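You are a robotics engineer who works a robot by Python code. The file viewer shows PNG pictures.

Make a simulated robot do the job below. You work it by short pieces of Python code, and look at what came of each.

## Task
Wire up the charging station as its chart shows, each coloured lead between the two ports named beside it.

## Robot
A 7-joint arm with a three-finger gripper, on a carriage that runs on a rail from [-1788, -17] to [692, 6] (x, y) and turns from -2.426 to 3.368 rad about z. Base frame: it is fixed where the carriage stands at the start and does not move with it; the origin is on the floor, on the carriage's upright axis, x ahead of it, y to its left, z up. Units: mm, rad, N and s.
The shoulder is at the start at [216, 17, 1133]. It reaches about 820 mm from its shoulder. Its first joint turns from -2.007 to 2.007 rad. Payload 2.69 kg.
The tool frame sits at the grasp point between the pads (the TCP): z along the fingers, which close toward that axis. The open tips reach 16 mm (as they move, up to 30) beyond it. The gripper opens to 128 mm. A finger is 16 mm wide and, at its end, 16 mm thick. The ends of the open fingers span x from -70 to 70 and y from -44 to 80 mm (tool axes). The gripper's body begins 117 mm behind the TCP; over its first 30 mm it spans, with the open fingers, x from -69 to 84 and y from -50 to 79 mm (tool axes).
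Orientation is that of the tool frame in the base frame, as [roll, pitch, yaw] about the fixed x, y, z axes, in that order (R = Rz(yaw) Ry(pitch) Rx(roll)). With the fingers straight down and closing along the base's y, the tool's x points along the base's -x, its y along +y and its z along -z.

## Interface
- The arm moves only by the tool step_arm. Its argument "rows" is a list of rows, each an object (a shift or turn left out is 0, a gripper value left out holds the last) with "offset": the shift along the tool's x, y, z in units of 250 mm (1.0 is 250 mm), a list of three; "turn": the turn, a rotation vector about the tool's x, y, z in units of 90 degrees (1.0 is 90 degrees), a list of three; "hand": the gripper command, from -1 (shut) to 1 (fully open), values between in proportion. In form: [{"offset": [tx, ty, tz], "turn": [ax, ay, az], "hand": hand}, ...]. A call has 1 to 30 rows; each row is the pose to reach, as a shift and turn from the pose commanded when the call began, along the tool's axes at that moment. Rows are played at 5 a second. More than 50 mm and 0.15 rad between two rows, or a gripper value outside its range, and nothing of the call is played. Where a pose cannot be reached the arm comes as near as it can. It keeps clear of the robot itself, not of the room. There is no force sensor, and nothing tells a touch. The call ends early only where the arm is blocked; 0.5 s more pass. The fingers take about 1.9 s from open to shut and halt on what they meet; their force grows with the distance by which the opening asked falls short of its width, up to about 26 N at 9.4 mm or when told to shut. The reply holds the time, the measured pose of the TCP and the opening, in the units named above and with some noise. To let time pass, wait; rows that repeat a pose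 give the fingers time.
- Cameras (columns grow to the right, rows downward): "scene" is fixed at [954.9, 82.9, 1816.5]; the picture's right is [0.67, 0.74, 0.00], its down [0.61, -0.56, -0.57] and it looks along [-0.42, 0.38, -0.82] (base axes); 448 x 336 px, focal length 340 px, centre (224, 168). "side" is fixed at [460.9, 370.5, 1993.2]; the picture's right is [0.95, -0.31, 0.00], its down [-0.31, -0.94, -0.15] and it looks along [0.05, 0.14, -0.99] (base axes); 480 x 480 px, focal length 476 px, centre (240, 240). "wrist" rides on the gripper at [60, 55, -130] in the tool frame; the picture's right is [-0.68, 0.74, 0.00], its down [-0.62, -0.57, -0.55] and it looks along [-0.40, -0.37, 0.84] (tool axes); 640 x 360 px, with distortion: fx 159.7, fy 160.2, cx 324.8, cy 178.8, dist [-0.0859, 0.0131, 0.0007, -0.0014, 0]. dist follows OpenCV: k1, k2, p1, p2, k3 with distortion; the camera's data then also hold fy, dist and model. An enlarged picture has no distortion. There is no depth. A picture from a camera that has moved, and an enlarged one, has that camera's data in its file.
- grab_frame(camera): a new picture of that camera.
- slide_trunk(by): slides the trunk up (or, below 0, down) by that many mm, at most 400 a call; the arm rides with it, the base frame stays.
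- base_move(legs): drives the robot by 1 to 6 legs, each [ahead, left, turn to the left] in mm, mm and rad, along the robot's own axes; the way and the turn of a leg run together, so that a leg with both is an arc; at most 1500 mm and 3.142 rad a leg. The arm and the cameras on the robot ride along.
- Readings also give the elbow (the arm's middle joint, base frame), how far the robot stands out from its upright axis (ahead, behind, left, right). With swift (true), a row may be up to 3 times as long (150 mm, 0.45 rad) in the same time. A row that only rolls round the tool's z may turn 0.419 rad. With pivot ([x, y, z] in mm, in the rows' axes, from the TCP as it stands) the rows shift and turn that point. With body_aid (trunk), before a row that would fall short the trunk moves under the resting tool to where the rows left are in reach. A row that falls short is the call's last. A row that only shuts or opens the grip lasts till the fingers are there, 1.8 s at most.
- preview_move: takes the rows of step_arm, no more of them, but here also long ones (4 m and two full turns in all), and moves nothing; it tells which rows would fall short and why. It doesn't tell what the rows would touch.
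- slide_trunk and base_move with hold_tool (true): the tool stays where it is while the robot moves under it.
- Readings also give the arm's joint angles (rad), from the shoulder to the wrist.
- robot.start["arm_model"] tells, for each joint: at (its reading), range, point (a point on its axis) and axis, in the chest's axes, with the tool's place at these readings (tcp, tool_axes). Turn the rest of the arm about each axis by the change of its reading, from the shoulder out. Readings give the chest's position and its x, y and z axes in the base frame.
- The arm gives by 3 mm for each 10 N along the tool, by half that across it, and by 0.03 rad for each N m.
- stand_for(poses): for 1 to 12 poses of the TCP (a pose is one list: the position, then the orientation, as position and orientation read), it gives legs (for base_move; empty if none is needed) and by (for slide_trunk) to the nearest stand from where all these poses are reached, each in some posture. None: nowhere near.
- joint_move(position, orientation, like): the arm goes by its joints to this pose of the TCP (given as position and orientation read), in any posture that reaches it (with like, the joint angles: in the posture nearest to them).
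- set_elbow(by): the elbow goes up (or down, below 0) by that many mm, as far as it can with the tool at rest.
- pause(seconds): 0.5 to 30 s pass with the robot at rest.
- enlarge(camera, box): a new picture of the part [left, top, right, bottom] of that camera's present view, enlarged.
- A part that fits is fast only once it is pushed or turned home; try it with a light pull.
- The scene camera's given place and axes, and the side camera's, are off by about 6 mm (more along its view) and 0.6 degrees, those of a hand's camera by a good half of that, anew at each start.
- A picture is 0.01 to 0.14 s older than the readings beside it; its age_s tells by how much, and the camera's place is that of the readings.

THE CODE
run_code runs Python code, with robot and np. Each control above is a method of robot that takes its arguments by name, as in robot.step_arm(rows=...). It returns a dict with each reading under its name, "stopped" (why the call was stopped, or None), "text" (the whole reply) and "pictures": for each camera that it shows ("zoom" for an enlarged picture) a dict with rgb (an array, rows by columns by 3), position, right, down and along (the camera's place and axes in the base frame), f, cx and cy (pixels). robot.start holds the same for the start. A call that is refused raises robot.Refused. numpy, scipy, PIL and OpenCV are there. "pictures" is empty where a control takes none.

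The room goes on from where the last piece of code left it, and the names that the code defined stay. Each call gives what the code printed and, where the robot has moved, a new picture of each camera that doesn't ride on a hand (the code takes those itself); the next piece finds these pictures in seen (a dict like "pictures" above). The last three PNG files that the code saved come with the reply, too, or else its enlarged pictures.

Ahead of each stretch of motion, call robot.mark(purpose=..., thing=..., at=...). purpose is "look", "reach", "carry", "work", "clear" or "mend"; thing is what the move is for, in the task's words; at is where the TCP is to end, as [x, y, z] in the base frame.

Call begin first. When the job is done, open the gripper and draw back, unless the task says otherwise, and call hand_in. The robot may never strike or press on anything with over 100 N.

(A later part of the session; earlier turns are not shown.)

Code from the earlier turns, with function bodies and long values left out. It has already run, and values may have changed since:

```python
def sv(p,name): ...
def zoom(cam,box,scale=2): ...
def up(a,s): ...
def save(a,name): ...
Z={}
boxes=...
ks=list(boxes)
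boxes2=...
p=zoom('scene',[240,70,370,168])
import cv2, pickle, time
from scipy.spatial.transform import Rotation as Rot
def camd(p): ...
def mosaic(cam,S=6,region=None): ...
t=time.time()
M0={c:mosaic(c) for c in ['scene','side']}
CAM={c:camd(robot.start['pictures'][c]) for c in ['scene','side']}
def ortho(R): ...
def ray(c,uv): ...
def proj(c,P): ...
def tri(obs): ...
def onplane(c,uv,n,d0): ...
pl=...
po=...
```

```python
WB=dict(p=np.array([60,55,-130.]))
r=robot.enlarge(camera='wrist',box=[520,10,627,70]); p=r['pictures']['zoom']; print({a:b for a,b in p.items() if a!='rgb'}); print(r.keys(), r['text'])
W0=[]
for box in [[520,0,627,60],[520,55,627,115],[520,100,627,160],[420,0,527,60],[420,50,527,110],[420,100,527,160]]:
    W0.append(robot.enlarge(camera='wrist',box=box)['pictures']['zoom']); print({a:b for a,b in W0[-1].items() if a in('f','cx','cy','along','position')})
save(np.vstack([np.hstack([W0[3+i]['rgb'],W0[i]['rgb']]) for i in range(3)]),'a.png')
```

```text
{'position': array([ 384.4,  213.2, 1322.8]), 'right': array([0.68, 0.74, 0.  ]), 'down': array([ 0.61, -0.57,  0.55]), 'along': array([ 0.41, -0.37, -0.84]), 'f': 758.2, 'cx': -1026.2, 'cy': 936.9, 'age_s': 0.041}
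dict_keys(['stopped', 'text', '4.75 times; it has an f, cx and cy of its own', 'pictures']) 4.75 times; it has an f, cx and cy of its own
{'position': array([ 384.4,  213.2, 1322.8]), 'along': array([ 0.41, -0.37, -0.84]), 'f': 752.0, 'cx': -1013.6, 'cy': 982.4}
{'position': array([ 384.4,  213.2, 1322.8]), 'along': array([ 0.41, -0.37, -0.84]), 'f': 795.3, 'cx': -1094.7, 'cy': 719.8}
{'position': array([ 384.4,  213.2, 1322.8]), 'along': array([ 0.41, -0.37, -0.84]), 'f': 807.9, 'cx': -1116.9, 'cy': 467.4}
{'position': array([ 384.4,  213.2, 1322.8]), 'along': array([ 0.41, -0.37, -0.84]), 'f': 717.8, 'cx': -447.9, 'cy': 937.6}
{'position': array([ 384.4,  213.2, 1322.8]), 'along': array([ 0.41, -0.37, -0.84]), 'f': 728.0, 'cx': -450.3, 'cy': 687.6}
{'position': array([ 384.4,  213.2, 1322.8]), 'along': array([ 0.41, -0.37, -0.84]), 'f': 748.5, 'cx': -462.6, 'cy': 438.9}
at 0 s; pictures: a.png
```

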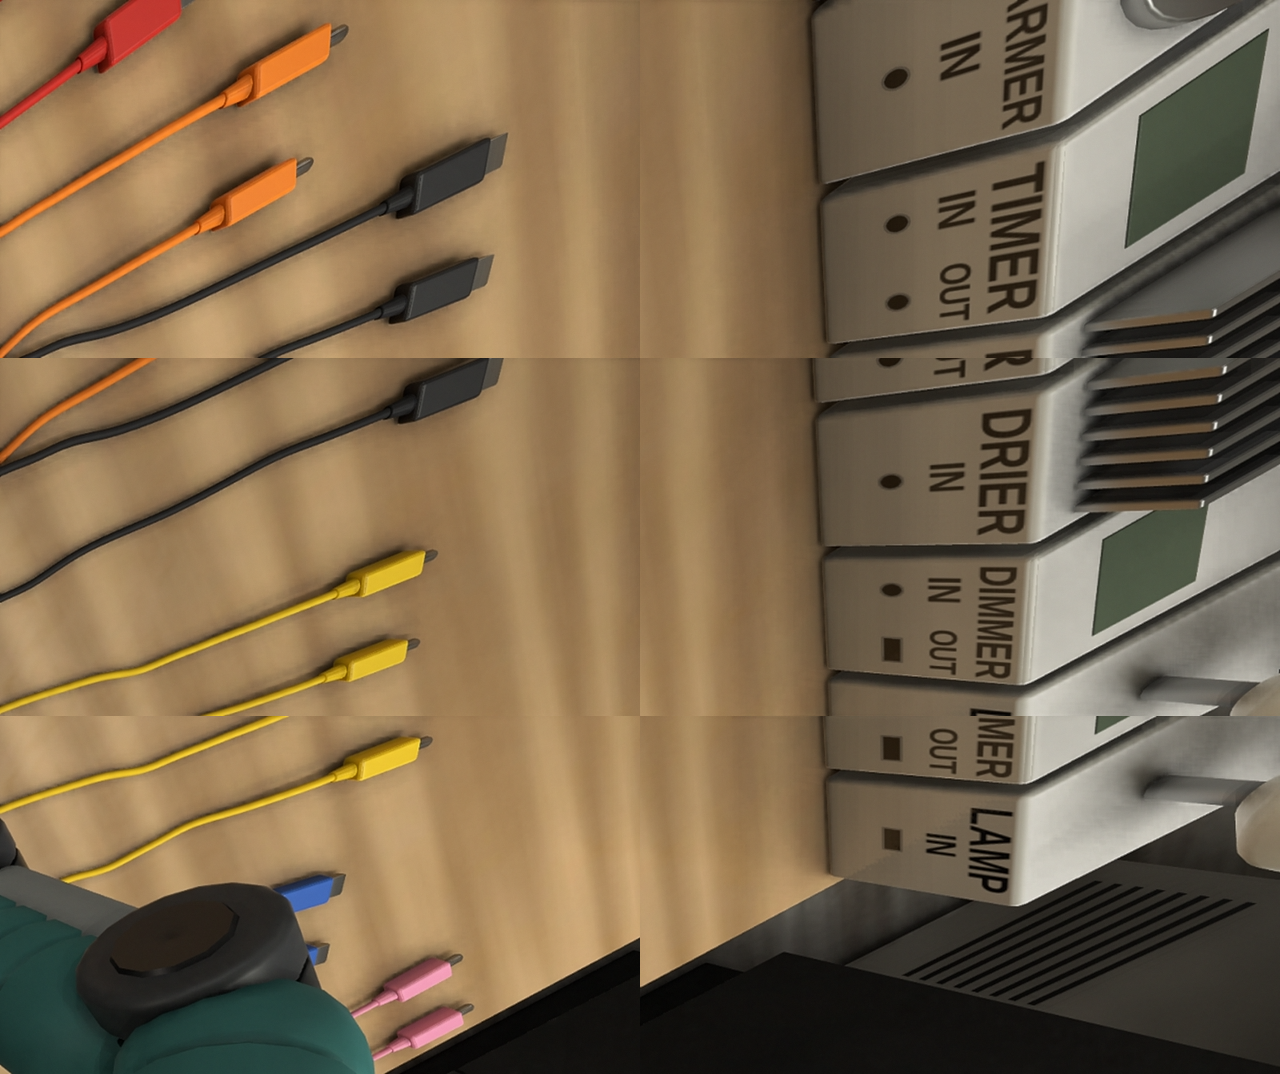

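```python
from scipy.optimize import least_squares
from scipy import ndimage as ndi
def view(p):
    v=camd(p); v['R']=ortho(v['R']); v['rgb']=p['rgb']; return v
V0={c:dict(C=CAM[c]['C'].copy(),R=CAM[c]['R'].copy(),f=CAM[c]['f']*6,cx=CAM[c]['cx']*6,cy=CAM[c]['cy']*6,rgb=M0[c]) for c in CAM}
WV=[view(p) for p in W0]
def blob(img,uv,rad,dark=True,it=3):
    g=img.astype(float).mean(2); u,v=uv
    for _ in range(it):
        x0,y0=int(u-rad),int(v-rad); sub=g[y0:y0+2*rad+1,x0:x0+2*rad+1]
        yy,xx=np.mgrid[y0:y0+sub.shape[0],x0:x0+sub.shape[1]]+0.5
        bg=np.percentile(sub,65); lo=np.percentile(ndi.gaussian_filter(sub,1),1)
        w=np.clip((bg-sub)/(bg-lo),0,1); lab,n=ndi.label(w>0.5)
        best=min(range(1,n+1),key=lambda k:np.min(np.hypot(xx[lab==k]-u,yy[lab==k]-v))-0.001*(lab==k).sum())
        m=ndi.binary_dilation(ndi.binary_fill_holes(lab==best),iterations=1); w=np.clip((w-0.25)*2,0,1)*m
        u,v=(w*xx).sum()/w.sum(),(w*yy).sum()/w.sum()
    return np.array([u,v])
OBS=[]  # (camera key, point, normalized uv)
def addobs(key,v,name,uv,sig): OBS.append((key,name,np.array([(uv[0]-v['cx'])/v['f'],(uv[1]-v['cy'])/v['f']]),sig/v['f']))
for k,(a,b) in po.items():
    a2=blob(M0['scene'],np.array(a)/0.6,18); b2=blob(M0['side'],np.array(b)*2,20)
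    print(k,a2-np.array(a)/0.6,b2-np.array(b)*2)
    addobs('scene',V0['scene'],k,a2,0.4); addobs('side',V0['side'],k,b2,0.4)
for i,k,uv in [(0,'WARMER',(895.5,78)),(0,'TIMERIN',(897,224)),(0,'TIMEROUT',(898,302)),(1,'DRIER',(891,482)),(1,'DIMIN',(891.5,590)),(1,'DIMOUT',(892,650)),(2,'LAMP',(892,839))]:
    a=np.array(uv)-[640,358*i]; a2=blob(WV[i]['rgb'],a,22); print(k,a2-a); addobs('w0',WV[i],k,a2,0.4)
sc=[(334.5,260),(432.5,338),(534,417),(637,498),(741,580),(848.5,664),(957,750)]
sd=[(238,591.5),(399,538.5),(559,485),(718.5,432),(878,379),(1036.5,326),(1195,273)]
for i in range(7):
    addobs('scene',V0['scene'],'S%d'%(i+1),np.array(sc[i])/3+[1350,700],0.5); addobs('side',V0['side'],'S%d'%(i+1),np.array(sd[i])/2.4+[950,950],0.5)
# SIFT on the chart and table, in rectified views
def rect(v,O,ex,ey,size,res):
    w,h=int(size[0]/res),int(size[1]/res)
    a,b=np.meshgrid((np.arange(w)+.5)*res,(np.arange(h)+.5)*res)
    P=np.array(O,float)+a[...,None]*np.array(ex,float)+b[...,None]*np.array(ey,float)
    uv=proj(v,P.reshape(-1,3)).reshape(h,w,2).astype(np.float32)-0.5
    return cv2.remap(v['rgb'],uv[...,0],uv[...,1],cv2.INTER_CUBIC)
for nm,a,b in [('c1',(910,35),(248,310)),('c2',(1433,329),(1064,53)),('c3',(1289,593),(972,293)),('c4',(892,315),(377,486))]:
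    print(nm,tri([(V0['scene'],np.array(a)/0.6),(V0['side'],np.array(b)*2)]))
A=rect(V0['scene'],[250,775,1250],[1,0,0],[0,0,-1],(560,330),0.5); B=rect(V0['side'],[250,775,1250],[1,0,0],[0,0,-1],(560,330),0.5)
save(np.vstack([A,B]),'a.png')
```

```text
CLIPPER [1.49 2.1 ] [ 0.75 -2.62]
TRIMMER [ 1.92 -1.61] [5.67 1.42]
EDGER [0.75 0.82] [ 7.38 -0.12]
BRUSH [1.75 1.27] [ 6.41 -1.44]
WARMER [1.92 1.6 ] [ 0.67 -0.32]
TIMERIN [1.56 1.07] [1.62 0.33]
TIMEROUT [2.22 1.07] [ 0.84 -0.21]
DRIER [2.24 1.64] [0.67 0.76]
DIMIN [2.55 1.7 ] [-0.04 -0.05]
DIMOUT [ 2.36 -0.12] [-1.25 -0.27]
LAMP [0.84 1.72] [-3.64 -0.42]
WARMER [0.34 0.83]
TIMERIN [ 0.01 -0.03]
TIMEROUT [-0.05  0.34]
DRIER [-0.19 -0.16]
DIMIN [0.25 0.08]
DIMOUT [ 0.15 -0.16]
LAMP [0.32 0.53]
c1 (array([ 326.3 ,  764.76, 1271.41]), [np.float64(3.2951335648549636), np.float64(3.2951335648551905)])
c2 (array([ 790.6 ,  765.97, 1276.24]), [np.float64(3.6078354471842022), np.float64(3.6078354471838665)])
c3 (array([791.61, 765.43, 986.29]), [np.float64(6.125004185542087), np.float64(6.125004185542189)])
c4 (array([326.46, 764.01, 979.04]), [np.float64(6.287993950558569), np.float64(6.287993950558667)])
at 0 s; pictures: a.png
```

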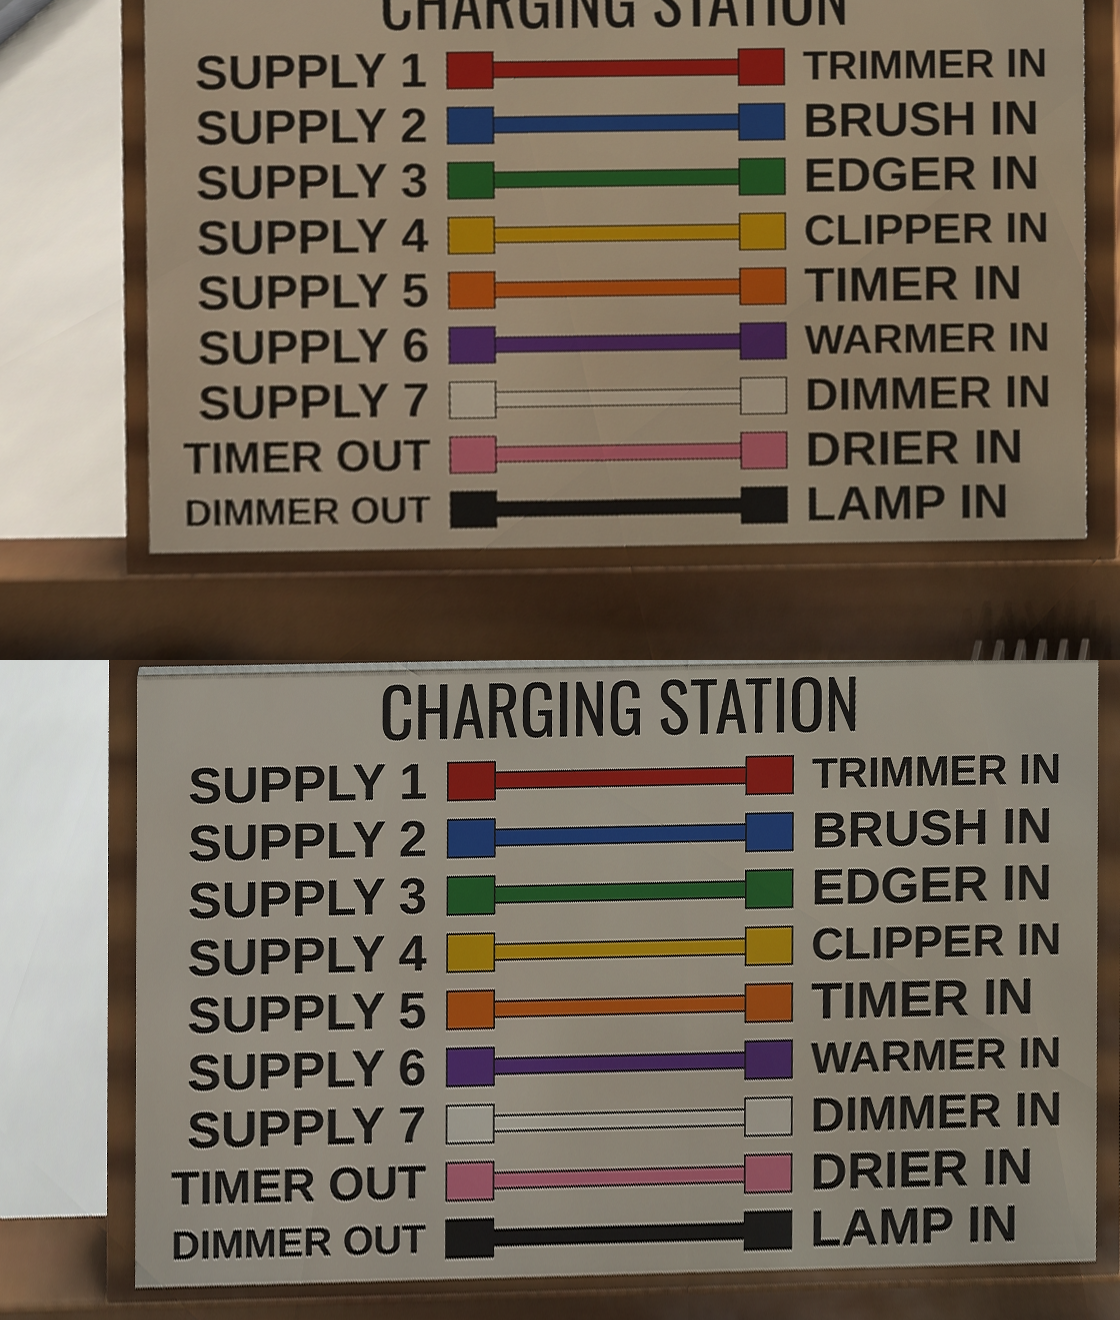

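```python
def feat(a):
    g=cv2.cvtColor(a,cv2.COLOR_RGB2GRAY).astype(np.float32); g=np.log(g+10)
    return cv2.GaussianBlur(g,(0,0),1.2)-cv2.GaussianBlur(g,(0,0),8)
def match(va,vb,P,ex,ey,size=24,res=0.4,search=20):
    ex=np.array(ex,float);ey=np.array(ey,float);P=np.array(P,float)
    A=feat(rect(va,P-(ex+ey)*size/2,ex,ey,(size+1e-6,size+1e-6),res)); S=size+2*search
    B=feat(rect(vb,P-(ex+ey)*S/2,ex,ey,(S+1e-6,S+1e-6),res))
    c=cv2.matchTemplate(B,A,cv2.TM_CCOEFF_NORMED); j,i=np.unravel_index(c.argmax(),c.shape)
    if min(i,j)==0 or i==c.shape[1]-1 or j==c.shape[0]-1: return None,0
    di=0.5*(c[j,i-1]-c[j,i+1])/(c[j,i-1]-2*c[j,i]+c[j,i+1]); dj=0.5*(c[j-1,i]-c[j+1,i])/(c[j-1,i]-2*c[j,i]+c[j+1,i])
    return P+ex*((i+di)*res-search)+ey*((j+dj)*res-search), c.max()
PT0={}
n=0
for x in range(360,780,45):
    for z in range(1005,1250,45):
        if 500<x<620 and z<1220: continue
        P=np.array([x,765,z]); 
        Q,s=match(V0['scene'],V0['side'],P,[1,0,0],[0,0,-1],size=50,res=0.5,search=40)
        if s>0.7:
            # refine
            nm='ch%d'%n; n+=1
            addobs('scene',V0['scene'],nm,proj(V0['scene'],P),0.6); addobs('side',V0['side'],nm,proj(V0['side'],Q),0.6)
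print(n)
for k,(a,b) in pl.items():
    addobs('scene',V0['scene'],'pl_'+k,np.array(a)/0.6,4); addobs('side',V0['side'],'pl_'+k,np.array(b)*2,3)
PORTS=['CLIPPER','TRIMMER','EDGER','BRUSH','S1','S2','S3','S4','S5','S6','S7','WARMER','TIMERIN','TIMEROUT','DRIER','DIMIN','DIMOUT','LAMP']
CAM0={'scene':CAM['scene'],'side':CAM['side'],'w0':dict(C=WV[0]['C'],R=WV[0]['R'])}
PRI={'scene':(5,0.008),'side':(5,0.008),'w0':(2.5,0.004)}
def ba():
    keys=list(CAM0); names=sorted({o[1] for o in OBS})
    X0=[]
    for nme in names:
        ob=[(dict(CAM0[o[0]],f=1,cx=0,cy=0),o[2]) for o in OBS if o[1]==nme]; X0.append(tri(ob)[0])
    idx={k:i for i,k in enumerate(names)}
    x0=np.r_[np.zeros(6*len(keys)),[680,0,873,765,853],np.ravel(X0)]
    def un(x):
        cs={k:dict(C=CAM0[k]['C']+x[6*i:6*i+3],R=CAM0[k]['R']@Rot.from_rotvec(x[6*i+3:6*i+6]/1000).as_matrix(),f=1,cx=0,cy=0) for i,k in enumerate(keys)}
        g=x[6*len(keys):6*len(keys)+5]; return cs,g,x[6*len(keys)+5:].reshape(-1,3)
    def res(x):
        cs,g,X=un(x); r=[]
        for k in keys:
            oo=[o for o in OBS if o[0]==k]
            r.append(((proj(cs[k],X[[idx[o[1]] for o in oo]])-np.array([o[2] for o in oo]))/np.array([o[3] for o in oo])[:,None]).ravel())
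        for i,k in enumerate(keys): r.append(x[6*i:6*i+3]/PRI[k][0]); r.append(x[6*i+3:6*i+6]/1000/PRI[k][1])
        for nme in names:
            p=X[idx[nme]]
            if nme in PORTS: r.append([(p[1]-g[0]-g[1]*(p[0]-500))/0.1,(p[2]-g[2])/0.1])
            elif nme.startswith('ch'): r.append([(p[1]-g[3]-g[1]*(p[0]-500))/0.2])
            elif nme.startswith('pl_'): r.append([(p[2]-g[4])/1.5])
        return np.concatenate(r)
    s=least_squares(res,x0,loss='soft_l1',f_scale=2,x_scale='jac',max_nfev=60)
    cs,g,X=un(s.x); print('cost',s.cost,'n',len(s.fun)); print(s.x[:6*len(keys)].reshape(-1,6)); print(g[0],'%.4f'%g[1],g[2:])
    return cs,g,{k:X[i] for k,i in idx.items()}
cs,g,X=ba()
for k in PORTS:
    print(k,X[k],[np.round((proj(cs[o[0]],X[k])-o[2])/o[3],1) for o in OBS if o[1]==k])
for k in pl: print(k,X['pl_'+k])
```

```text
49
cost 1675.158645287281 n 475
[[-2.13 -6.61  3.29  1.86 -4.55 -3.1 ]
 [-1.9  -2.91 -2.35 -2.05  6.04  0.  ]
 [ 1.01  2.28 -0.21 -2.09 -2.63 -1.39]]
668.3802962697371 0.0126 [887.66 752.8  868.25]
CLIPPER [123.1  663.6  887.67] [array([0.4, 0.9]), array([-0.5, -0.2])]
TRIMMER [196.48 664.53 887.66] [array([-0.1,  0.6]), array([-0.3, -0.3])]
EDGER [269.87 665.46 887.66] [array([-0.3,  0.2]), array([-0.1, -0.4])]
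BRUSH [343.46 666.38 887.65] [array([-0. ,  0.1]), array([-0.2, -0.3])]
S1 [400.92 667.13 887.66] [array([-0.4, -0. ]), array([ 0.1, -0.2])]
S2 [428.73 667.46 887.65] [array([ 0.1, -0.1]), array([-0.1, -0.3])]
S3 [456.54 667.83 887.66] [array([-0.3,  0. ]), array([ 0.1, -0.1])]
S4 [484.34 668.19 887.65] [array([-0.4, -0.2]), array([ 0.3, -0.1])]
S5 [512.11 668.54 887.66] [array([0., 0.]), array([0. , 0.1])]
S6 [539.9  668.91 887.66] [array([-0.4, -0. ]), array([0.3, 0.3])]
S7 [567.7  669.27 887.66] [array([ 0. , -0.2]), array([0.3, 0.7])]
WARMER [619.51 669.87 887.64] [array([ 0.2, -0.4]), array([ 0.2, -0.1]), array([-0. , -0.1])]
TIMERIN [675.1  670.57 887.64] [array([-0.2, -0.3]), array([ 0. , -0.3]), array([0.1, 0.1])]
TIMEROUT [708.88 671.05 887.67] [array([-0.2, -0.2]), array([-0.1,  0.2]), array([-0.1,  0.4])]
DRIER [764.54 671.73 887.65] [array([-0.1, -0.1]), array([0.3, 0.2]), array([ 0.1, -0.1])]
DIMIN [820.17 672.43 887.66] [array([0.1, 0. ]), array([0.2, 0.2]), array([ 0. , -0.2])]
DIMOUT [854.12 672.86 887.66] [array([0.7, 0.3]), array([-0.5,  0.7]), array([0.2, 0.1])]
LAMP [909.6  673.56 887.68] [array([ 0.4, -0.2]), array([0.1, 0.1]), array([-0.3, -0.2])]
purpleL [116.31 581.72 868.28]
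purpleR [159.08 577.46 868.14]
whiteL [288.29 548.83 868.22]
whiteR [331.19 541.27 868.27]
greenL [240.07 465.44 868.07]
greenR [283.19 460.38 868.13]
redL [395.89 515.78 868.3 ]
redR [435.17 498.54 868.19]
orangeL [489.35 540.37 868.23]
orangeR [523.31 519.46 868.27]
blackL [575.59 584.81 868.19]
blackR [618.7  574.87 868.29]
yellowL [683.06 538.09 868.41]
yellowR [724.12 523.75 868.26]
blueL [776.08 471.72 868.17]
blueR [816.87 455.21 868.2 ]
pinkL [882.59 514.28 868.41]
pinkR [926.41 513.87 868.51]
at 0 s; pictures: none, as the robot has not moved
```

```python
# drop outliers, redo
def resid(cs,X): return [np.linalg.norm((proj(cs[o[0]],X[o[1]])-o[2])/o[3]) for o in OBS]
rr=resid(cs,X); bad={o[1] for o,e in zip(OBS,rr) if e>2.5 and o[1] not in PORTS}; print(bad)
OBS=[o for o in OBS if o[1] not in bad]
cs,g,X=ba()
for k in PORTS: print(k,X[k])
def setcams():
    for c in ['scene','side']: V0[c]['C']=cs[c]['C'];V0[c]['R']=cs[c]['R']
    for v in WV: v['C']=cs['w0']['C'];v['R']=cs['w0']['R']
setcams()
print('green loop',tri([(V0['scene'],np.array((381,650))/0.6),(V0['side'],np.array((485,1257))*2)]))
save(np.hstack([up(M0['side'][1650:2350,1300:1750],1.5),up(M0['side'][1700:2550,780:1200],1050/850+1e-4)]),'a.png')
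save(up(M0['scene'][1050:1350,950:1400],3),'b.png')
```

```text
{'ch10', 'ch22', 'ch27', 'ch29', 'ch9', 'ch3', 'ch2', 'ch8'}
cost 7.816119740061887 n 435
[[-2.38 -4.19  4.72  6.09 -4.92 -2.67]
 [ 0.46 -1.84 -1.7   0.06  3.22  0.3 ]
 [ 0.46  1.48 -0.65 -0.8  -3.3  -1.17]]
667.5168963969153 0.0118 [886.04 752.03 867.17]
CLIPPER [121.71 663.07 886.04]
TRIMMER [195.29 663.93 886.04]
EDGER [268.85 664.79 886.03]
BRUSH [342.59 665.65 886.04]
S1 [400.16 666.35 886.04]
S2 [428.01 666.65 886.03]
S3 [455.86 667.   886.04]
S4 [483.69 667.33 886.04]
S5 [511.5  667.66 886.04]
S6 [539.32 668.01 886.05]
S7 [567.15 668.34 886.05]
WARMER [619.   668.89 886.03]
TIMERIN [674.62 669.55 886.03]
TIMEROUT [708.41 669.99 886.05]
DRIER [764.09 670.62 886.03]
DIMIN [819.73 671.28 886.04]
DIMOUT [853.68 671.68 886.04]
LAMP [909.17 672.33 886.05]
green loop (array([217.15, 192.1 , 846.18]), [np.float64(0.2950159851343266), np.float64(0.29501598513440386)])
at 0 s; pictures: a.png, b.png
```

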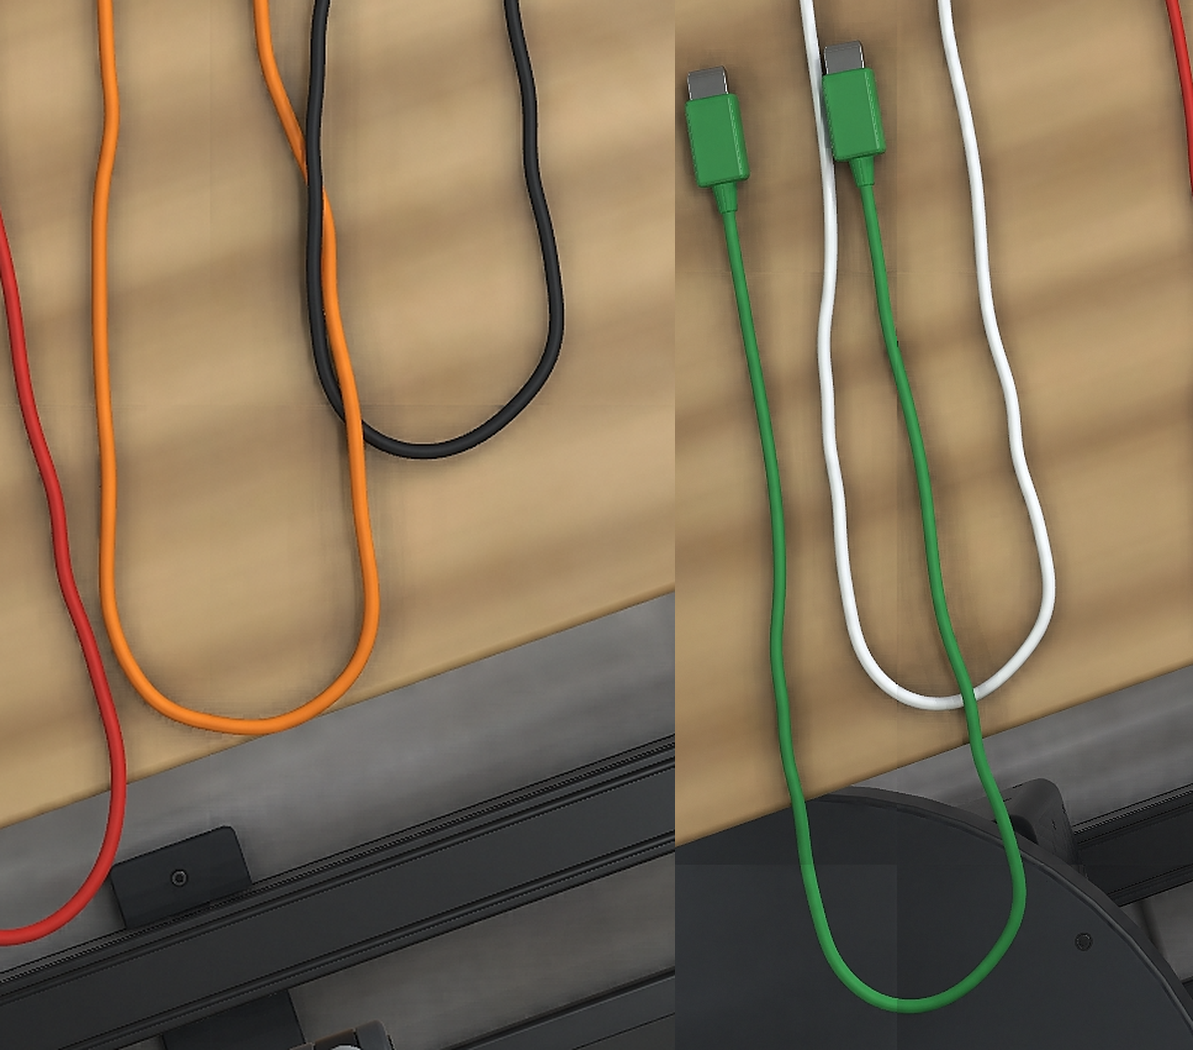

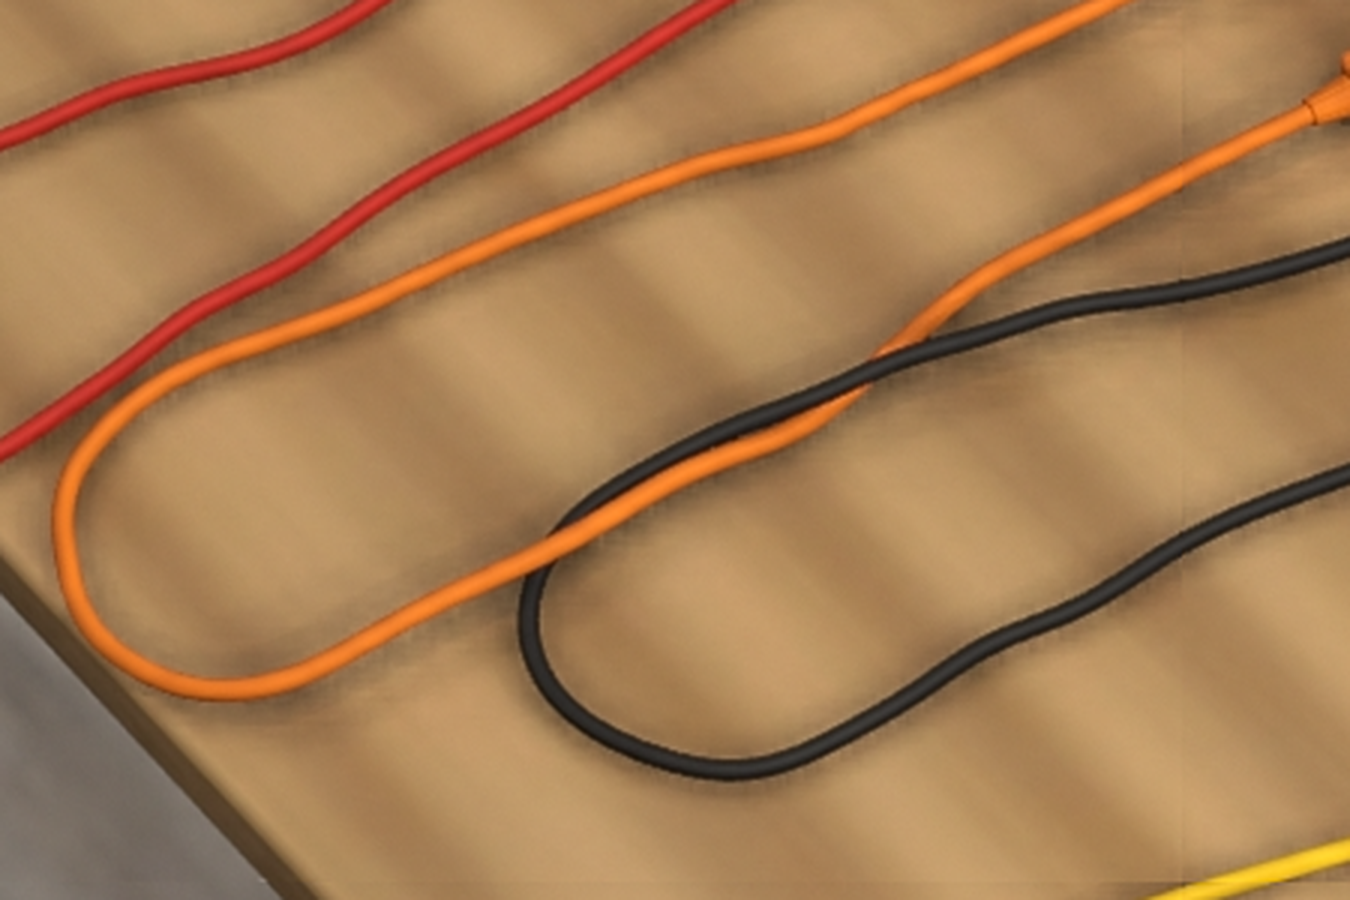

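```python
from scipy.spatial import ConvexHull
def plugness(rgb,col):
    a=cv2.GaussianBlur(rgb.astype(np.float32),(0,0),0.6); R,G,B=a[...,0],a[...,1],a[...,2]; s=R+G+B+15
    if col=='red': f=((R-G)/s-0.12)/0.3
    elif col=='orange': f=((R-B)/s-0.24)/0.2
    elif col=='yellow': f=((G-B)/s-0.14)/0.16
    elif col=='green': f=(np.minimum(G-R,(G-B)*1.6)/s+0.02)/0.25
    elif col=='blue': f=((B-np.maximum(R,G))/s+0.1)/0.3
    elif col=='purple': f=((B-G)/s+0.08)/0.3
    elif col=='pink': f=((np.minimum(B,R)-G)/s+0.08)/0.13
    elif col=='white': f=np.minimum(((B-R)/s+0.16)/0.13,(s/3-70)/70)
    elif col=='black': f=(130-np.maximum(R,G))/70
    return np.clip(f,0,1)
# plug frame: x forward, y left, z up, origin at the body's centre
def boxpts(d,rho): return np.array([[sx*(d[0]/2-rho),sy*(d[1]/2-rho),sz*(d[2]/2-rho)] for sx in(-1,1) for sy in(-1,1) for sz in(-1,1)])
def hull_sd(poly,q):
    h=poly[ConvexHull(poly).vertices]; a=h; b=np.roll(h,-1,0); e=b-a
    t=np.clip(((q[:,None]-a)*e).sum(2)/(e*e).sum(1),0,1); d=np.linalg.norm(q[:,None]-a-t[...,None]*e,axis=2).min(1)
    ins=((e[:,0]*(q[:,None,1]-a[:,1])-e[:,1]*(q[:,None,0]-a[:,0]))>=0).all(1)
    return np.where(ins,-d,d)
def ring(x,r,n=16):
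    t=np.arange(n)*2*np.pi/n; return np.c_[np.full(n,x),r*np.cos(t),r*np.sin(t)]
RHO=1.0
def plug_sd(v,p,R,d,q):
    dep=(p-v['C'])@v['R'][2]; k=dep/v['f']
    sb=hull_sd(proj(v,p+boxpts(d,RHO)@R.T),q)*k-RHO
    st=hull_sd(proj(v,p+np.vstack([ring(-d[0]/2,3.5),ring(-d[0]/2-9,2.6)])@R.T),q)*k
    return sb,st
def contour(v,col,p,rad=32,occl=True):
    uv=proj(v,p); k=v['f']/((p-v['C'])@v['R'][2]); r=int(rad*k*1.3)
    H,W=v['rgb'].shape[:2]; x0,y0=max(0,int(uv[0]-r)),max(0,int(uv[1]-r)); sub=v['rgb'][y0:min(H,int(uv[1]+r)),x0:min(W,int(uv[0]+r))]
    f=plugness(sub,col)-0.5; pts=[]
    a,b=f[:,:-1],f[:,1:]; j,i=np.nonzero(a*b<0); pts.append(np.c_[i+a[j,i]/(a[j,i]-b[j,i]),j])
    a,b=f[:-1],f[1:]; j,i=np.nonzero(a*b<0); pts.append(np.c_[i,j+a[j,i]/(a[j,i]-b[j,i])])
    q=np.vstack(pts)
    if occl:
        s=sub.astype(np.float32); teal=(s[...,1]>s[...,0]*1.25+3)&(s[...,2]>s[...,0]*1.2+3)&(s[...,2]>0.78*s[...,1])&(s[...,2]<1.15*s[...,1])
        teal=ndi.binary_dilation(ndi.binary_opening(teal,iterations=2),iterations=4)
        q=q[~teal[q[:,1].round().astype(int),q[:,0].round().astype(int)]]
    return q+[x0+.5,y0+.5]
def Ryp(yaw,pitch=0,roll=0): # yaw from +y, to the left; pitch tip up
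    return Rot.from_euler('ZYX',[np.pi/2+yaw,-pitch,roll]).as_matrix()
def fitplug(views,col,x0,sig,gates=(4,2,1,0.7)):
    # x = px,py,pz,yaw,pitch,roll,L,W,H ; sig prior sigmas
    x0=np.array(x0,float); sig=np.array(sig,float); x=x0.copy()
    Q=[contour(v,col,x0[:3]) for v in views]
    for gt in gates:
        S=[]
        for v,q in zip(views,Q):
            sb,st=plug_sd(v,x[:3],Ryp(*x[3:6]),x[6:],q); m=(np.abs(np.minimum(sb,st))<gt); qq=q[m]; S.append(qq[::max(1,len(qq)//250)])
        def res(z):
            y=x0+z*sig; r=[z]
            for v,q in zip(views,S):
                if len(q)==0: continue
                sb,st=plug_sd(v,y[:3],Ryp(*y[3:6]),y[6:],q); r.append(np.minimum(sb,st)/0.25)
            return np.concatenate(r)
        s=least_squares(res,(x-x0)/sig,loss='cauchy',f_scale=max(1,gt),diff_step=None,max_nfev=25); x=x0+s.x*sig
    return x,np.sqrt(np.mean(s.fun[9:]**2))*0.25,[len(q) for q in S]
KIND={'red':'usb','blue':'usb','green':'usb','black':'usb','yellow':'rnd','orange':'rnd','purple':'rnd','white':'rnd','pink':'rnd'}
DIM={'usb':[28,16,9],'rnd':[28,12,11]}
PL={}
for k in pl:
    col=k[:-1]; d=DIM[KIND[col]]; P=X['pl_'+k]
    best=None
    for yaw in (-0.3,-0.1):
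        o=fitplug([V0['scene'],V0['side']],col,[P[0],P[1],P[2]-5,yaw,0,0]+d,[3,3,3,.3,.001,.001,2,2,2])
        if best is None or o[1]/sum(o[2])<best[1]/sum(best[2]): best=o
    PL[k]=best[0]; print(k,best[0][:3],'%.1f'%np.degrees(best[0][3]),best[0][6:],'bottom %.1f'%(best[0][2]-best[0][8]/2),'%.2f'%best[1],best[2])
```

```text
purpleL [115.   581.35 866.16] -6.5 [27.48 12.06 10.33] bottom 861.0 0.23 [181, 274]
purpleR [158.47 576.53 866.02] -6.2 [27.65 11.93 10.38] bottom 860.8 0.22 [181, 277]
whiteL [287.74 547.4  866.07] -10.3 [30.29 12.04 10.97] bottom 860.6 0.20 [177, 246]
whiteR [330.93 540.04 866.13] -10.3 [29.2  12.14 10.75] bottom 860.8 0.19 [178, 241]
greenL [239.14 464.64 864.62] -7.4 [27.67 15.74  7.57] bottom 860.8 0.20 [200, 289]
greenR [282.36 458.97 864.37] -7.5 [27.8  16.04  7.08] bottom 860.8 0.22 [201, 288]
redL [395.34 514.51 864.68] -6.8 [27.33 15.63  8.59] bottom 860.4 0.19 [215, 292]
redR [434.32 497.71 864.74] -11.0 [27.43 15.69  8.61] bottom 860.4 0.21 [219, 279]
orangeL [487.4  537.95 864.29] -16.8 [28.98  9.93 14.21] bottom 857.2 0.28 [186, 327]
orangeR [521.87 517.29 864.2 ] -14.4 [29.2  10.31 14.24] bottom 857.1 0.31 [187, 369]
blackL [572.98 583.71 860.76] -18.4 [30.57 17.1   6.42] bottom 857.5 0.22 [169, 252]
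blackR [615.65 574.08 860.92] -22.4 [30.11 17.22  6.44] bottom 857.7 0.25 [170, 263]
yellowL [681.48 535.69 864.3 ] -18.1 [29.48  8.88 16.52] bottom 856.0 0.26 [188, 263]
yellowR [723.57 521.04 866.28] -19.5 [29.44 11.21 11.72] bottom 860.4 0.24 [214, 254]
blueL [775.71 471.12 865.34] -22.8 [27.35 15.26  9.75] bottom 860.5 0.24 [240, 261]
blueR [815.91 454.04 865.3 ] -22.8 [27.34 15.03 10.87] bottom 859.9 0.23 [244, 269]
pinkL [882.78 511.71 866.24] -0.6 [28.95 12.   10.9 ] bottom 860.8 0.27 [242, 269]
pinkR [926.48 511.12 866.27] -0.6 [29.39 12.22 10.52] bottom 861.0 0.24 [242, 265]
at 0 s; pictures: none, as the robot has not moved
```

```python
def draw_plug(img,v,x,off=(0,0),s=1,color=(255,255,255),kind=None):
    p=x[:3];R=Ryp(*x[3:6]);d=x[6:]
    c=(proj(v,p+boxpts(d,0)@R.T)-off)*s-0.5
    for i in range(8):
        for b in (1,2,4):
            if not i&b: cv2.line(img,tuple((c[i]*16).astype(int)),tuple((c[i|b]*16).astype(int)),color,1,cv2.LINE_AA,4)
def crop(v,P,half_mm,size=320):
    uv=proj(v,np.array(P,float)); k=v['f']/((P-v['C'])@v['R'][2]); h=half_mm*k; s=size/(2*h); off=uv-h
    Mx=np.array([[s,0,-off[0]*s+0.5*s-0.5],[0,s,-off[1]*s+0.5*s-0.5]])
    img=cv2.warpAffine(v['rgb'],Mx,(size,size),flags=cv2.INTER_CUBIC)
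    return dict(v,rgb=img,f=v['f']*s,cx=(v['cx']-off[0])*s,cy=(v['cy']-off[1])*s)
rows=[]
for c in ['scene','side']:
    r1=[];r2=[]
    for k in ['orangeL','yellowL','blackL','blueR','pinkL']:
        cv=crop(V0[c],PL[k][:3],26,300); im=cv['rgb'].copy(); r1.append(im)
        f=(plugness(cv['rgb'],k[:-1])*255).astype(np.uint8); f=np.dstack([f]*3).copy(); draw_plug(f,cv,PL[k],color=(255,0,0)); r2.append(f)
    rows+= [np.hstack(r1),np.hstack(r2)]
save(np.vstack(rows),'a.png')
for c in ['scene','side']:
    for k in ['orangeL','yellowL','blackL','whiteL','pinkL','greenL']:
        uv=proj(V0[c],PL[k][:3]+[0,0,4]).astype(int); uw=proj(V0[c],PL[k][:3]+[20,0,-4]).astype(int); ux=proj(V0[c],PL[k][:3]+[10,0,-4]).astype(int)
        print(c,k,M0[c][uv[1],uv[0]],M0[c][uw[1],uw[0]],M0[c][ux[1],ux[0]])
```

```text
scene orangeL [235 123  41] [175 133  88] [143 108  71]
scene yellowL [249 201  37] [179 143  94] [150 117  79]
scene blackL [47 45 43] [146 111  75] [118  92  62]
scene whiteL [230 222 211] [153 119  82] [116  90  62]
scene pinkL [255 166 188] [185 144 100] [167 127  91]
scene greenL [ 67 133  74] [144 114  77] [108  83  56]
side orangeL [235 138  68] [184 155 116] [159 135 104]
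side yellowL [252 222  95] [182 156 117] [157 134 106]
side blackL [75 78 79] [153 130 100] [70 70 71]
side whiteL [224 230 231] [155 128  95] [130 109  82]
side pinkL [255 188 219] [182 154 120] [169 142 114]
side greenL [ 58 133  74] [148 125  91] [118 100  75]
at 0 s; pictures: a.png
```

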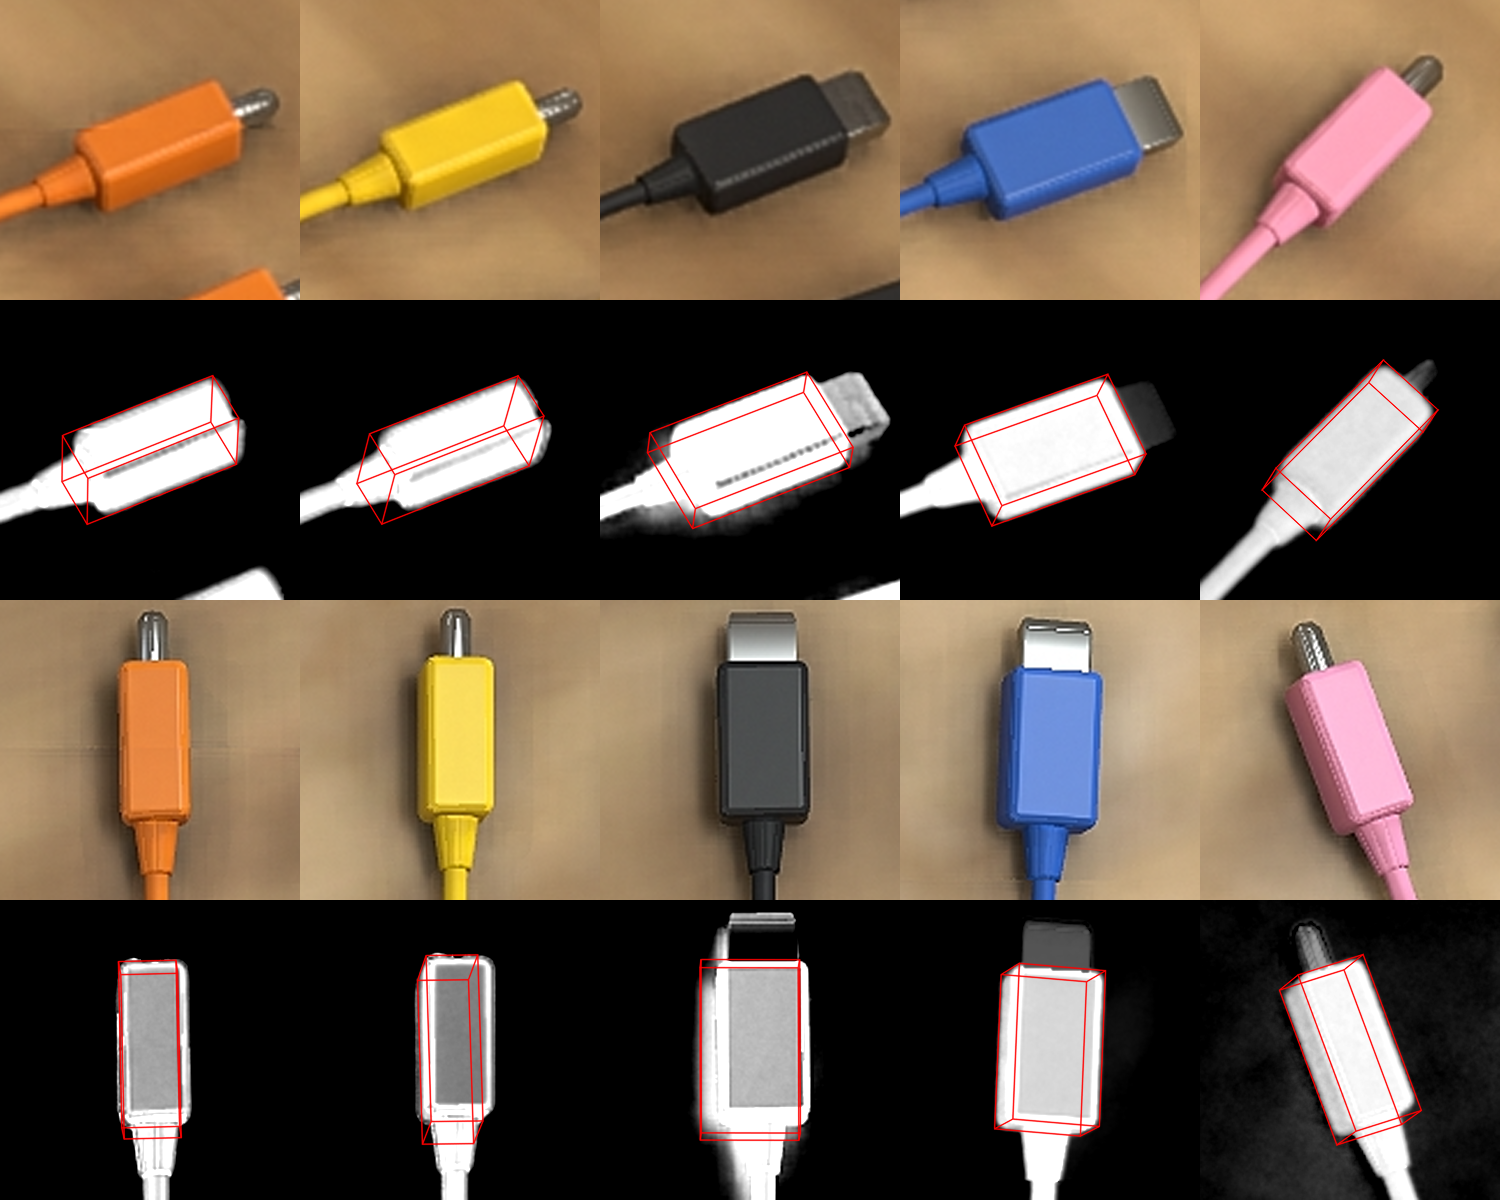

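```python
def plugness(rgb,col):
    a=cv2.GaussianBlur(rgb.astype(np.float32),(0,0),0.6); R,G,B=a[...,0],a[...,1],a[...,2]; s=R+G+B+15
    if col=='red': f=((R-G)/s-0.12)/0.3
    elif col=='orange': f=np.minimum(((R-B)/s-0.21)/0.2,((R-G)/s-0.09)/0.12)
    elif col=='yellow': f=((G-B)/s-0.115)/0.13
    elif col=='green': f=(np.minimum(G-R,(G-B)*1.6)/s+0.02)/0.25
    elif col=='blue': f=((B-np.maximum(R,G))/s+0.1)/0.3
    elif col=='purple': f=((B-G)/s+0.08)/0.3
    elif col=='pink': f=((np.minimum(B,R)-G)/s+0.08)/0.13
    elif col=='white': f=np.minimum(((B-R)/s+0.16)/0.17,(s/3-60)/70)
    elif col=='black': f=np.minimum((150-np.maximum(R,G))/70,((B-R)/s+0.16)/0.16)
    return np.clip(f,0,1)
def tippts(d):
    x=d[0]/2
    if d[1]>14: return np.array([[x+a,sy*6,sz*h] for a,h in((0,2.25),(7,2.25),(8.6,1.)) for sy in(-1,1) for sz in(-1,1)])
    return np.vstack([ring(x,2.7),ring(x+6,2.7),ring(x+7.8,2),ring(x+8.7,0.5)])
def plug_sd(v,p,R,d,q):
    dep=(p-v['C'])@v['R'][2]; k=dep/v['f']
    sb=hull_sd(proj(v,p+boxpts(d,RHO)@R.T),q)*k-RHO
    st=hull_sd(proj(v,p+np.vstack([ring(-d[0]/2,4),ring(-d[0]/2-10,2.6)])@R.T),q)*k
    return sb,st
def fitplug(views,col,x0,sig,gates=(3,1.5,0.8,0.6),boot=True):
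    x0=np.array(x0,float); sig=np.array(sig,float); x=x0.copy()
    Q=[contour(v,col,x0[:3]) for v in views]
    def sd(v,y,q):
        sb,st=plug_sd(v,y[:3],Ryp(*y[3:6]),y[6:],q); return np.minimum(sb,st),sb,st
    for gt in gates:
        S=[]
        for v,q in zip(views,Q):
            s0,sb,st=sd(v,x,q); m=np.abs(s0)<gt
            if gt<1: m&=(st>0.8)
            if col in('black','white') and gt<2:
                k=((x[:3]-v['C'])@v['R'][2])/v['f']; m&=hull_sd(proj(v,x[:3]+tippts(x[6:])@Ryp(*x[3:6]).T),q)*k>0.7
            qq=q[m]; S.append(qq[::max(1,len(qq)//200)])
        def res(z):
            y=x0+z*sig; return np.concatenate([z]+[sd(v,y,q)[0]/0.25 for v,q in zip(views,S) if len(q)])
        s=least_squares(res,(x-x0)/sig,loss='cauchy',f_scale=max(1,gt),max_nfev=25); x=x0+s.x*sig
    return x,np.sqrt(np.mean(s.fun[9:]**2))*0.25,[len(q) for q in S]
DIM={'usb':[27,15.7,8.6],'rnd':[27,12,10.5]}
for k in pl:
    col=k[:-1]; d=DIM[KIND[col]]; P=PL[k].copy(); P[2]=860.6+d[2]/2
    x=fitplug([V0['scene'],V0['side']],col,list(P[:6])+d,[3,3,.3,.3,.001,.001,.01,.01,.01])[0]
    best=fitplug([V0['scene'],V0['side']],col,x,[3,3,3,.3,.001,.001,1,1,1],gates=(0.9,0.6))
    PL[k]=best[0]; print(k,best[0][:3],'%.1f'%np.degrees(best[0][3]),best[0][6:],'bottom %.1f'%(best[0][2]-best[0][8]/2),'%.2f'%best[1],best[2])
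A=rect(V0['scene'],[380,666.1,935],[1,0.0118,0],[0,0,-1],(270,80),0.2)
save(A,'a.png')
```

```text
purpleL [115.02 581.49 866.17] -6.4 [27.17 12.07 10.33] bottom 861.0 0.14 [143, 213]
purpleR [158.5  576.72 866.04] -6.2 [27.27 11.94 10.38] bottom 860.9 0.12 [142, 213]
whiteL [287.97 548.85 866.04] -10.4 [26.94 12.16 10.13] bottom 861.0 0.14 [140, 183]
whiteR [331.02 540.9  866.05] -10.4 [27.12 12.14 10.01] bottom 861.0 0.13 [135, 182]
greenL [239.15 464.69 864.63] -7.4 [27.44 15.3   8.56] bottom 860.3 0.14 [156, 229]
greenR [282.37 459.06 864.35] -7.5 [27.48 15.65  8.08] bottom 860.3 0.15 [157, 231]
redL [395.35 514.65 864.68] -6.8 [27.02 15.63  8.63] bottom 860.4 0.12 [172, 228]
redR [434.35 497.84 864.74] -10.9 [27.17 15.68  8.65] bottom 860.4 0.12 [176, 218]
orangeL [488.39 538.84 865.46] -17.0 [27.14 12.2  11.19] bottom 859.9 0.20 [164, 208]
orangeR [522.69 518.52 865.13] -14.8 [26.98 12.53 11.06] bottom 859.6 0.24 [167, 222]
blackL [575.59 584.02 863.73] -17.9 [25.11 15.18  8.69] bottom 859.4 0.14 [66, 163]
blackR [618.02 573.88 864.25] -21.9 [25.3  15.12  7.99] bottom 860.3 0.13 [63, 160]
yellowL [682.77 537.17 866.04] -19.3 [27.08 12.47 10.83] bottom 860.6 0.20 [173, 189]
yellowR [724.   522.55 865.98] -19.5 [27.25 12.23 11.08] bottom 860.4 0.17 [179, 183]
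blueL [775.76 471.27 865.32] -22.9 [27.06 15.34  9.54] bottom 860.6 0.18 [194, 215]
blueR [815.95 454.14 865.31] -22.9 [27.16 15.1  10.66] bottom 860.0 0.15 [197, 217]
pinkL [882.79 512.38 866.24] -0.6 [27.58 12.   10.91] bottom 860.8 0.17 [186, 211]
pinkR [926.49 512.02 866.28] -0.6 [27.63 12.21 10.56] bottom 861.0 0.19 [192, 209]
at 0 s; pictures: a.png
```

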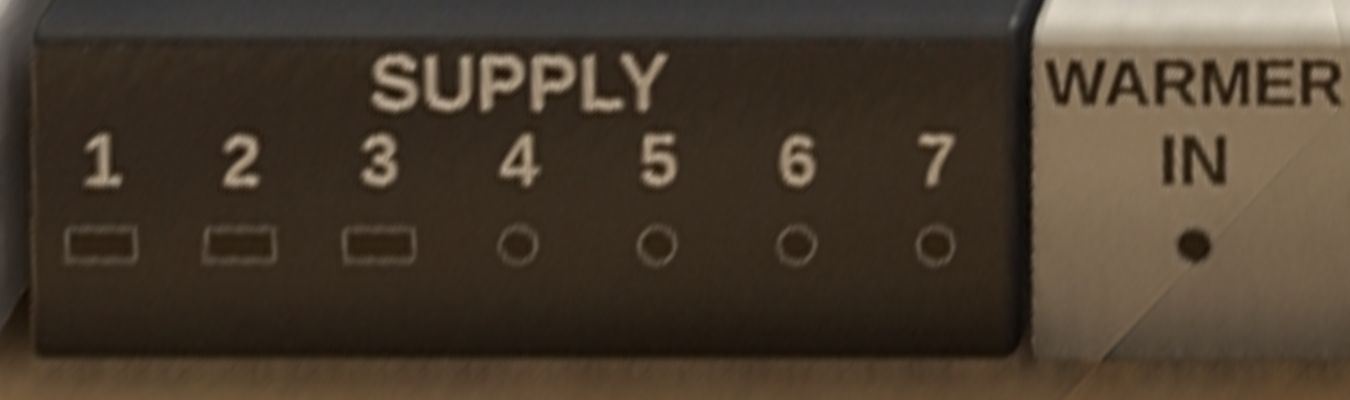

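```python
TZ=860.6
sv_=V0['scene']
def tab(uv,z=TZ,c='scene',s=1/0.6): return onplane(V0[c],np.array(uv)*s,[0,0,1],z)
def top_of(base,uv):
    d=ray(sv_,np.array(uv)/0.6); t=((base-sv_['C'])[:2]@d[:2])/(d[:2]@d[:2]); return sv_['C']+t*d
b=tri([(V0['scene'],np.array((430,403))/0.6),(V0['side'],np.array((156,1103))*2)]); print('rod1 base',b, top_of(b[0],(350,180)))
b=tab((515,307),TZ+8); print('rod3',b,top_of(b,(477,152)))
b=tab((372,345),TZ+35); print('rod2',b,top_of(b,(282,122)))
print('ring',tab((108,877),TZ+20,'side',2),tab((170,875),TZ+10,'side',2))
print('disc',tab((85,1120),TZ+30,'side',2),tab((202,1110),TZ+10,'side',2))
b=tab((680,290)); print('glass',b,top_of(b,(665,112)), tab((70,737),TZ,'side',2),tab((112,700),TZ,'side',2))
print('edge',tab((0,1328),TZ,'side',2),tab((1346,853),TZ,'side',2),tab((1163,400),TZ,'side',2))
print('lamp',tri([(V0['scene'],np.array((1381,725))/0.6),(V0['side'],np.array((1138,301))*2)]))
AM=robot.start['arm_model']; JA=np.array(AM['at']); JP=np.array(AM['point']); JX=np.array(AM['axis']); JX/=np.linalg.norm(JX,axis=1)[:,None]; JR=np.array(AM['range'])
def fk(q):
    R=np.eye(3);t=np.zeros(3);pts=[];axs=[]
    for i in range(7):
        pts.append(R@JP[i]+t); axs.append(R@JX[i])
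        Ri=Rot.from_rotvec(JX[i]*(q[i]-JA[i])).as_matrix(); t=t+R@(JP[i]-Ri@JP[i]); R=R@Ri
    return R@np.array(AM['tcp'])+t,R@ortho(np.array(AM['tool_axes']).T),np.array(pts),np.array(axs)
def Rhand(yaw,th=np.radians(62),roll=0):
    return (Rot.from_euler('z',yaw)*Rot.from_euler('y',roll)*Rot.from_euler('x',th)).as_matrix()@np.diag([-1.,1,-1])
def ik(p,R,q,chest,head,it=60):
    Rc=Rot.from_euler('z',head).as_matrix(); p=Rc.T@(p-chest); R=Rc.T@R; q=np.array(q,float)
    for _ in range(it):
        a,Ra,pts,axs=fk(q); e=np.r_[(p-a)/300,Rot.from_matrix(R@Ra.T).as_rotvec()]
        if np.linalg.norm(e)<1e-4: break
        J=np.r_[np.cross(axs,a-pts).T/300,axs.T]; dq=J.T@np.linalg.solve(J@J.T+1e-4*np.eye(6),e); q=np.clip(q+dq*min(1,0.3/np.abs(dq).max()),JR[:,0],JR[:,1])
    return q,np.linalg.norm(e),pts@Rc.T+chest
for nm,P,yaw in [('blueL',[776,462,870],-.4),('BRUSH',[343,644,890],0),('CLIP',[122,640,890],0),('LAMP',[909,650,890],0),('greenL',[239,455,870],-.13),('redR',[434,490,870],-.19),('purpleL',[115,572,870],-.11),('pinkR',[926,503,870],0)]:
    R=Rhand(yaw); tcp=np.array(P)-R@[0,-9,22]
    print(nm,robot.stand_for(poses=[list(map(float,np.r_[tcp,Rot.from_matrix(R).as_euler('xyz')]))])['text'], 'wrist',tcp-R[:,2]*280)
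```

```text
rod1 base (array([ 29.73, 381.81, 902.02]), [np.float64(0.5664371162748882), np.float64(0.5664371162747127)]) [  30.64  384.57 1171.19]
rod3 [-66.07 546.1  868.6 ] [ -64.76  548.93 1070.42]
rod2 [-92.62 384.85 895.6 ] [ -92.53  385.17 1165.59]
ring [ 29.48 557.45 880.6 ] [ 71.83 545.54 870.6 ]
disc [-28.56 386.11 890.6 ] [ 48.85 365.71 870.6 ]
glass [ 31.8  707.38 860.6 ] [  35.35  712.51 1089.77] [ 21.05 678.05 860.6 ] [ 60.41 696.58 860.6 ]
edge [-140.45  259.46  860.6 ] [954.54 273.2  860.6 ] [950.73 668.8  860.6 ]
lamp (array([907.47, 714.33, 982.66]), [np.float64(0.4058548184354716), np.float64(0.40585481843586224)])
blueL legs: [[70.1, 0.6, 0.0]]
by: -100.0 wrist [ 673.81  220.29 1019.73]
BRUSH legs: []
by: 0.0 wrist [ 343.    381.58 1039.73]
CLIP legs: []
by: 0.0 wrist [ 122.    377.58 1039.73]
LAMP legs: [[516.0, 4.8, 0.0]]
by: 0.0 wrist [ 909.    387.58 1039.73]
greenL legs: []
by: -100.0 wrist [ 204.98  194.79 1019.73]
redR legs: []
by: 0.0 wrist [ 384.44  232.3  1019.73]
purpleL legs: []
by: 0.0 wrist [  86.19  311.16 1019.73]
pinkR legs: [[366.0, 3.4, 0.0]]
by: 0.0 wrist [ 926.    240.58 1019.73]
at 0 s; pictures: scene, side
```

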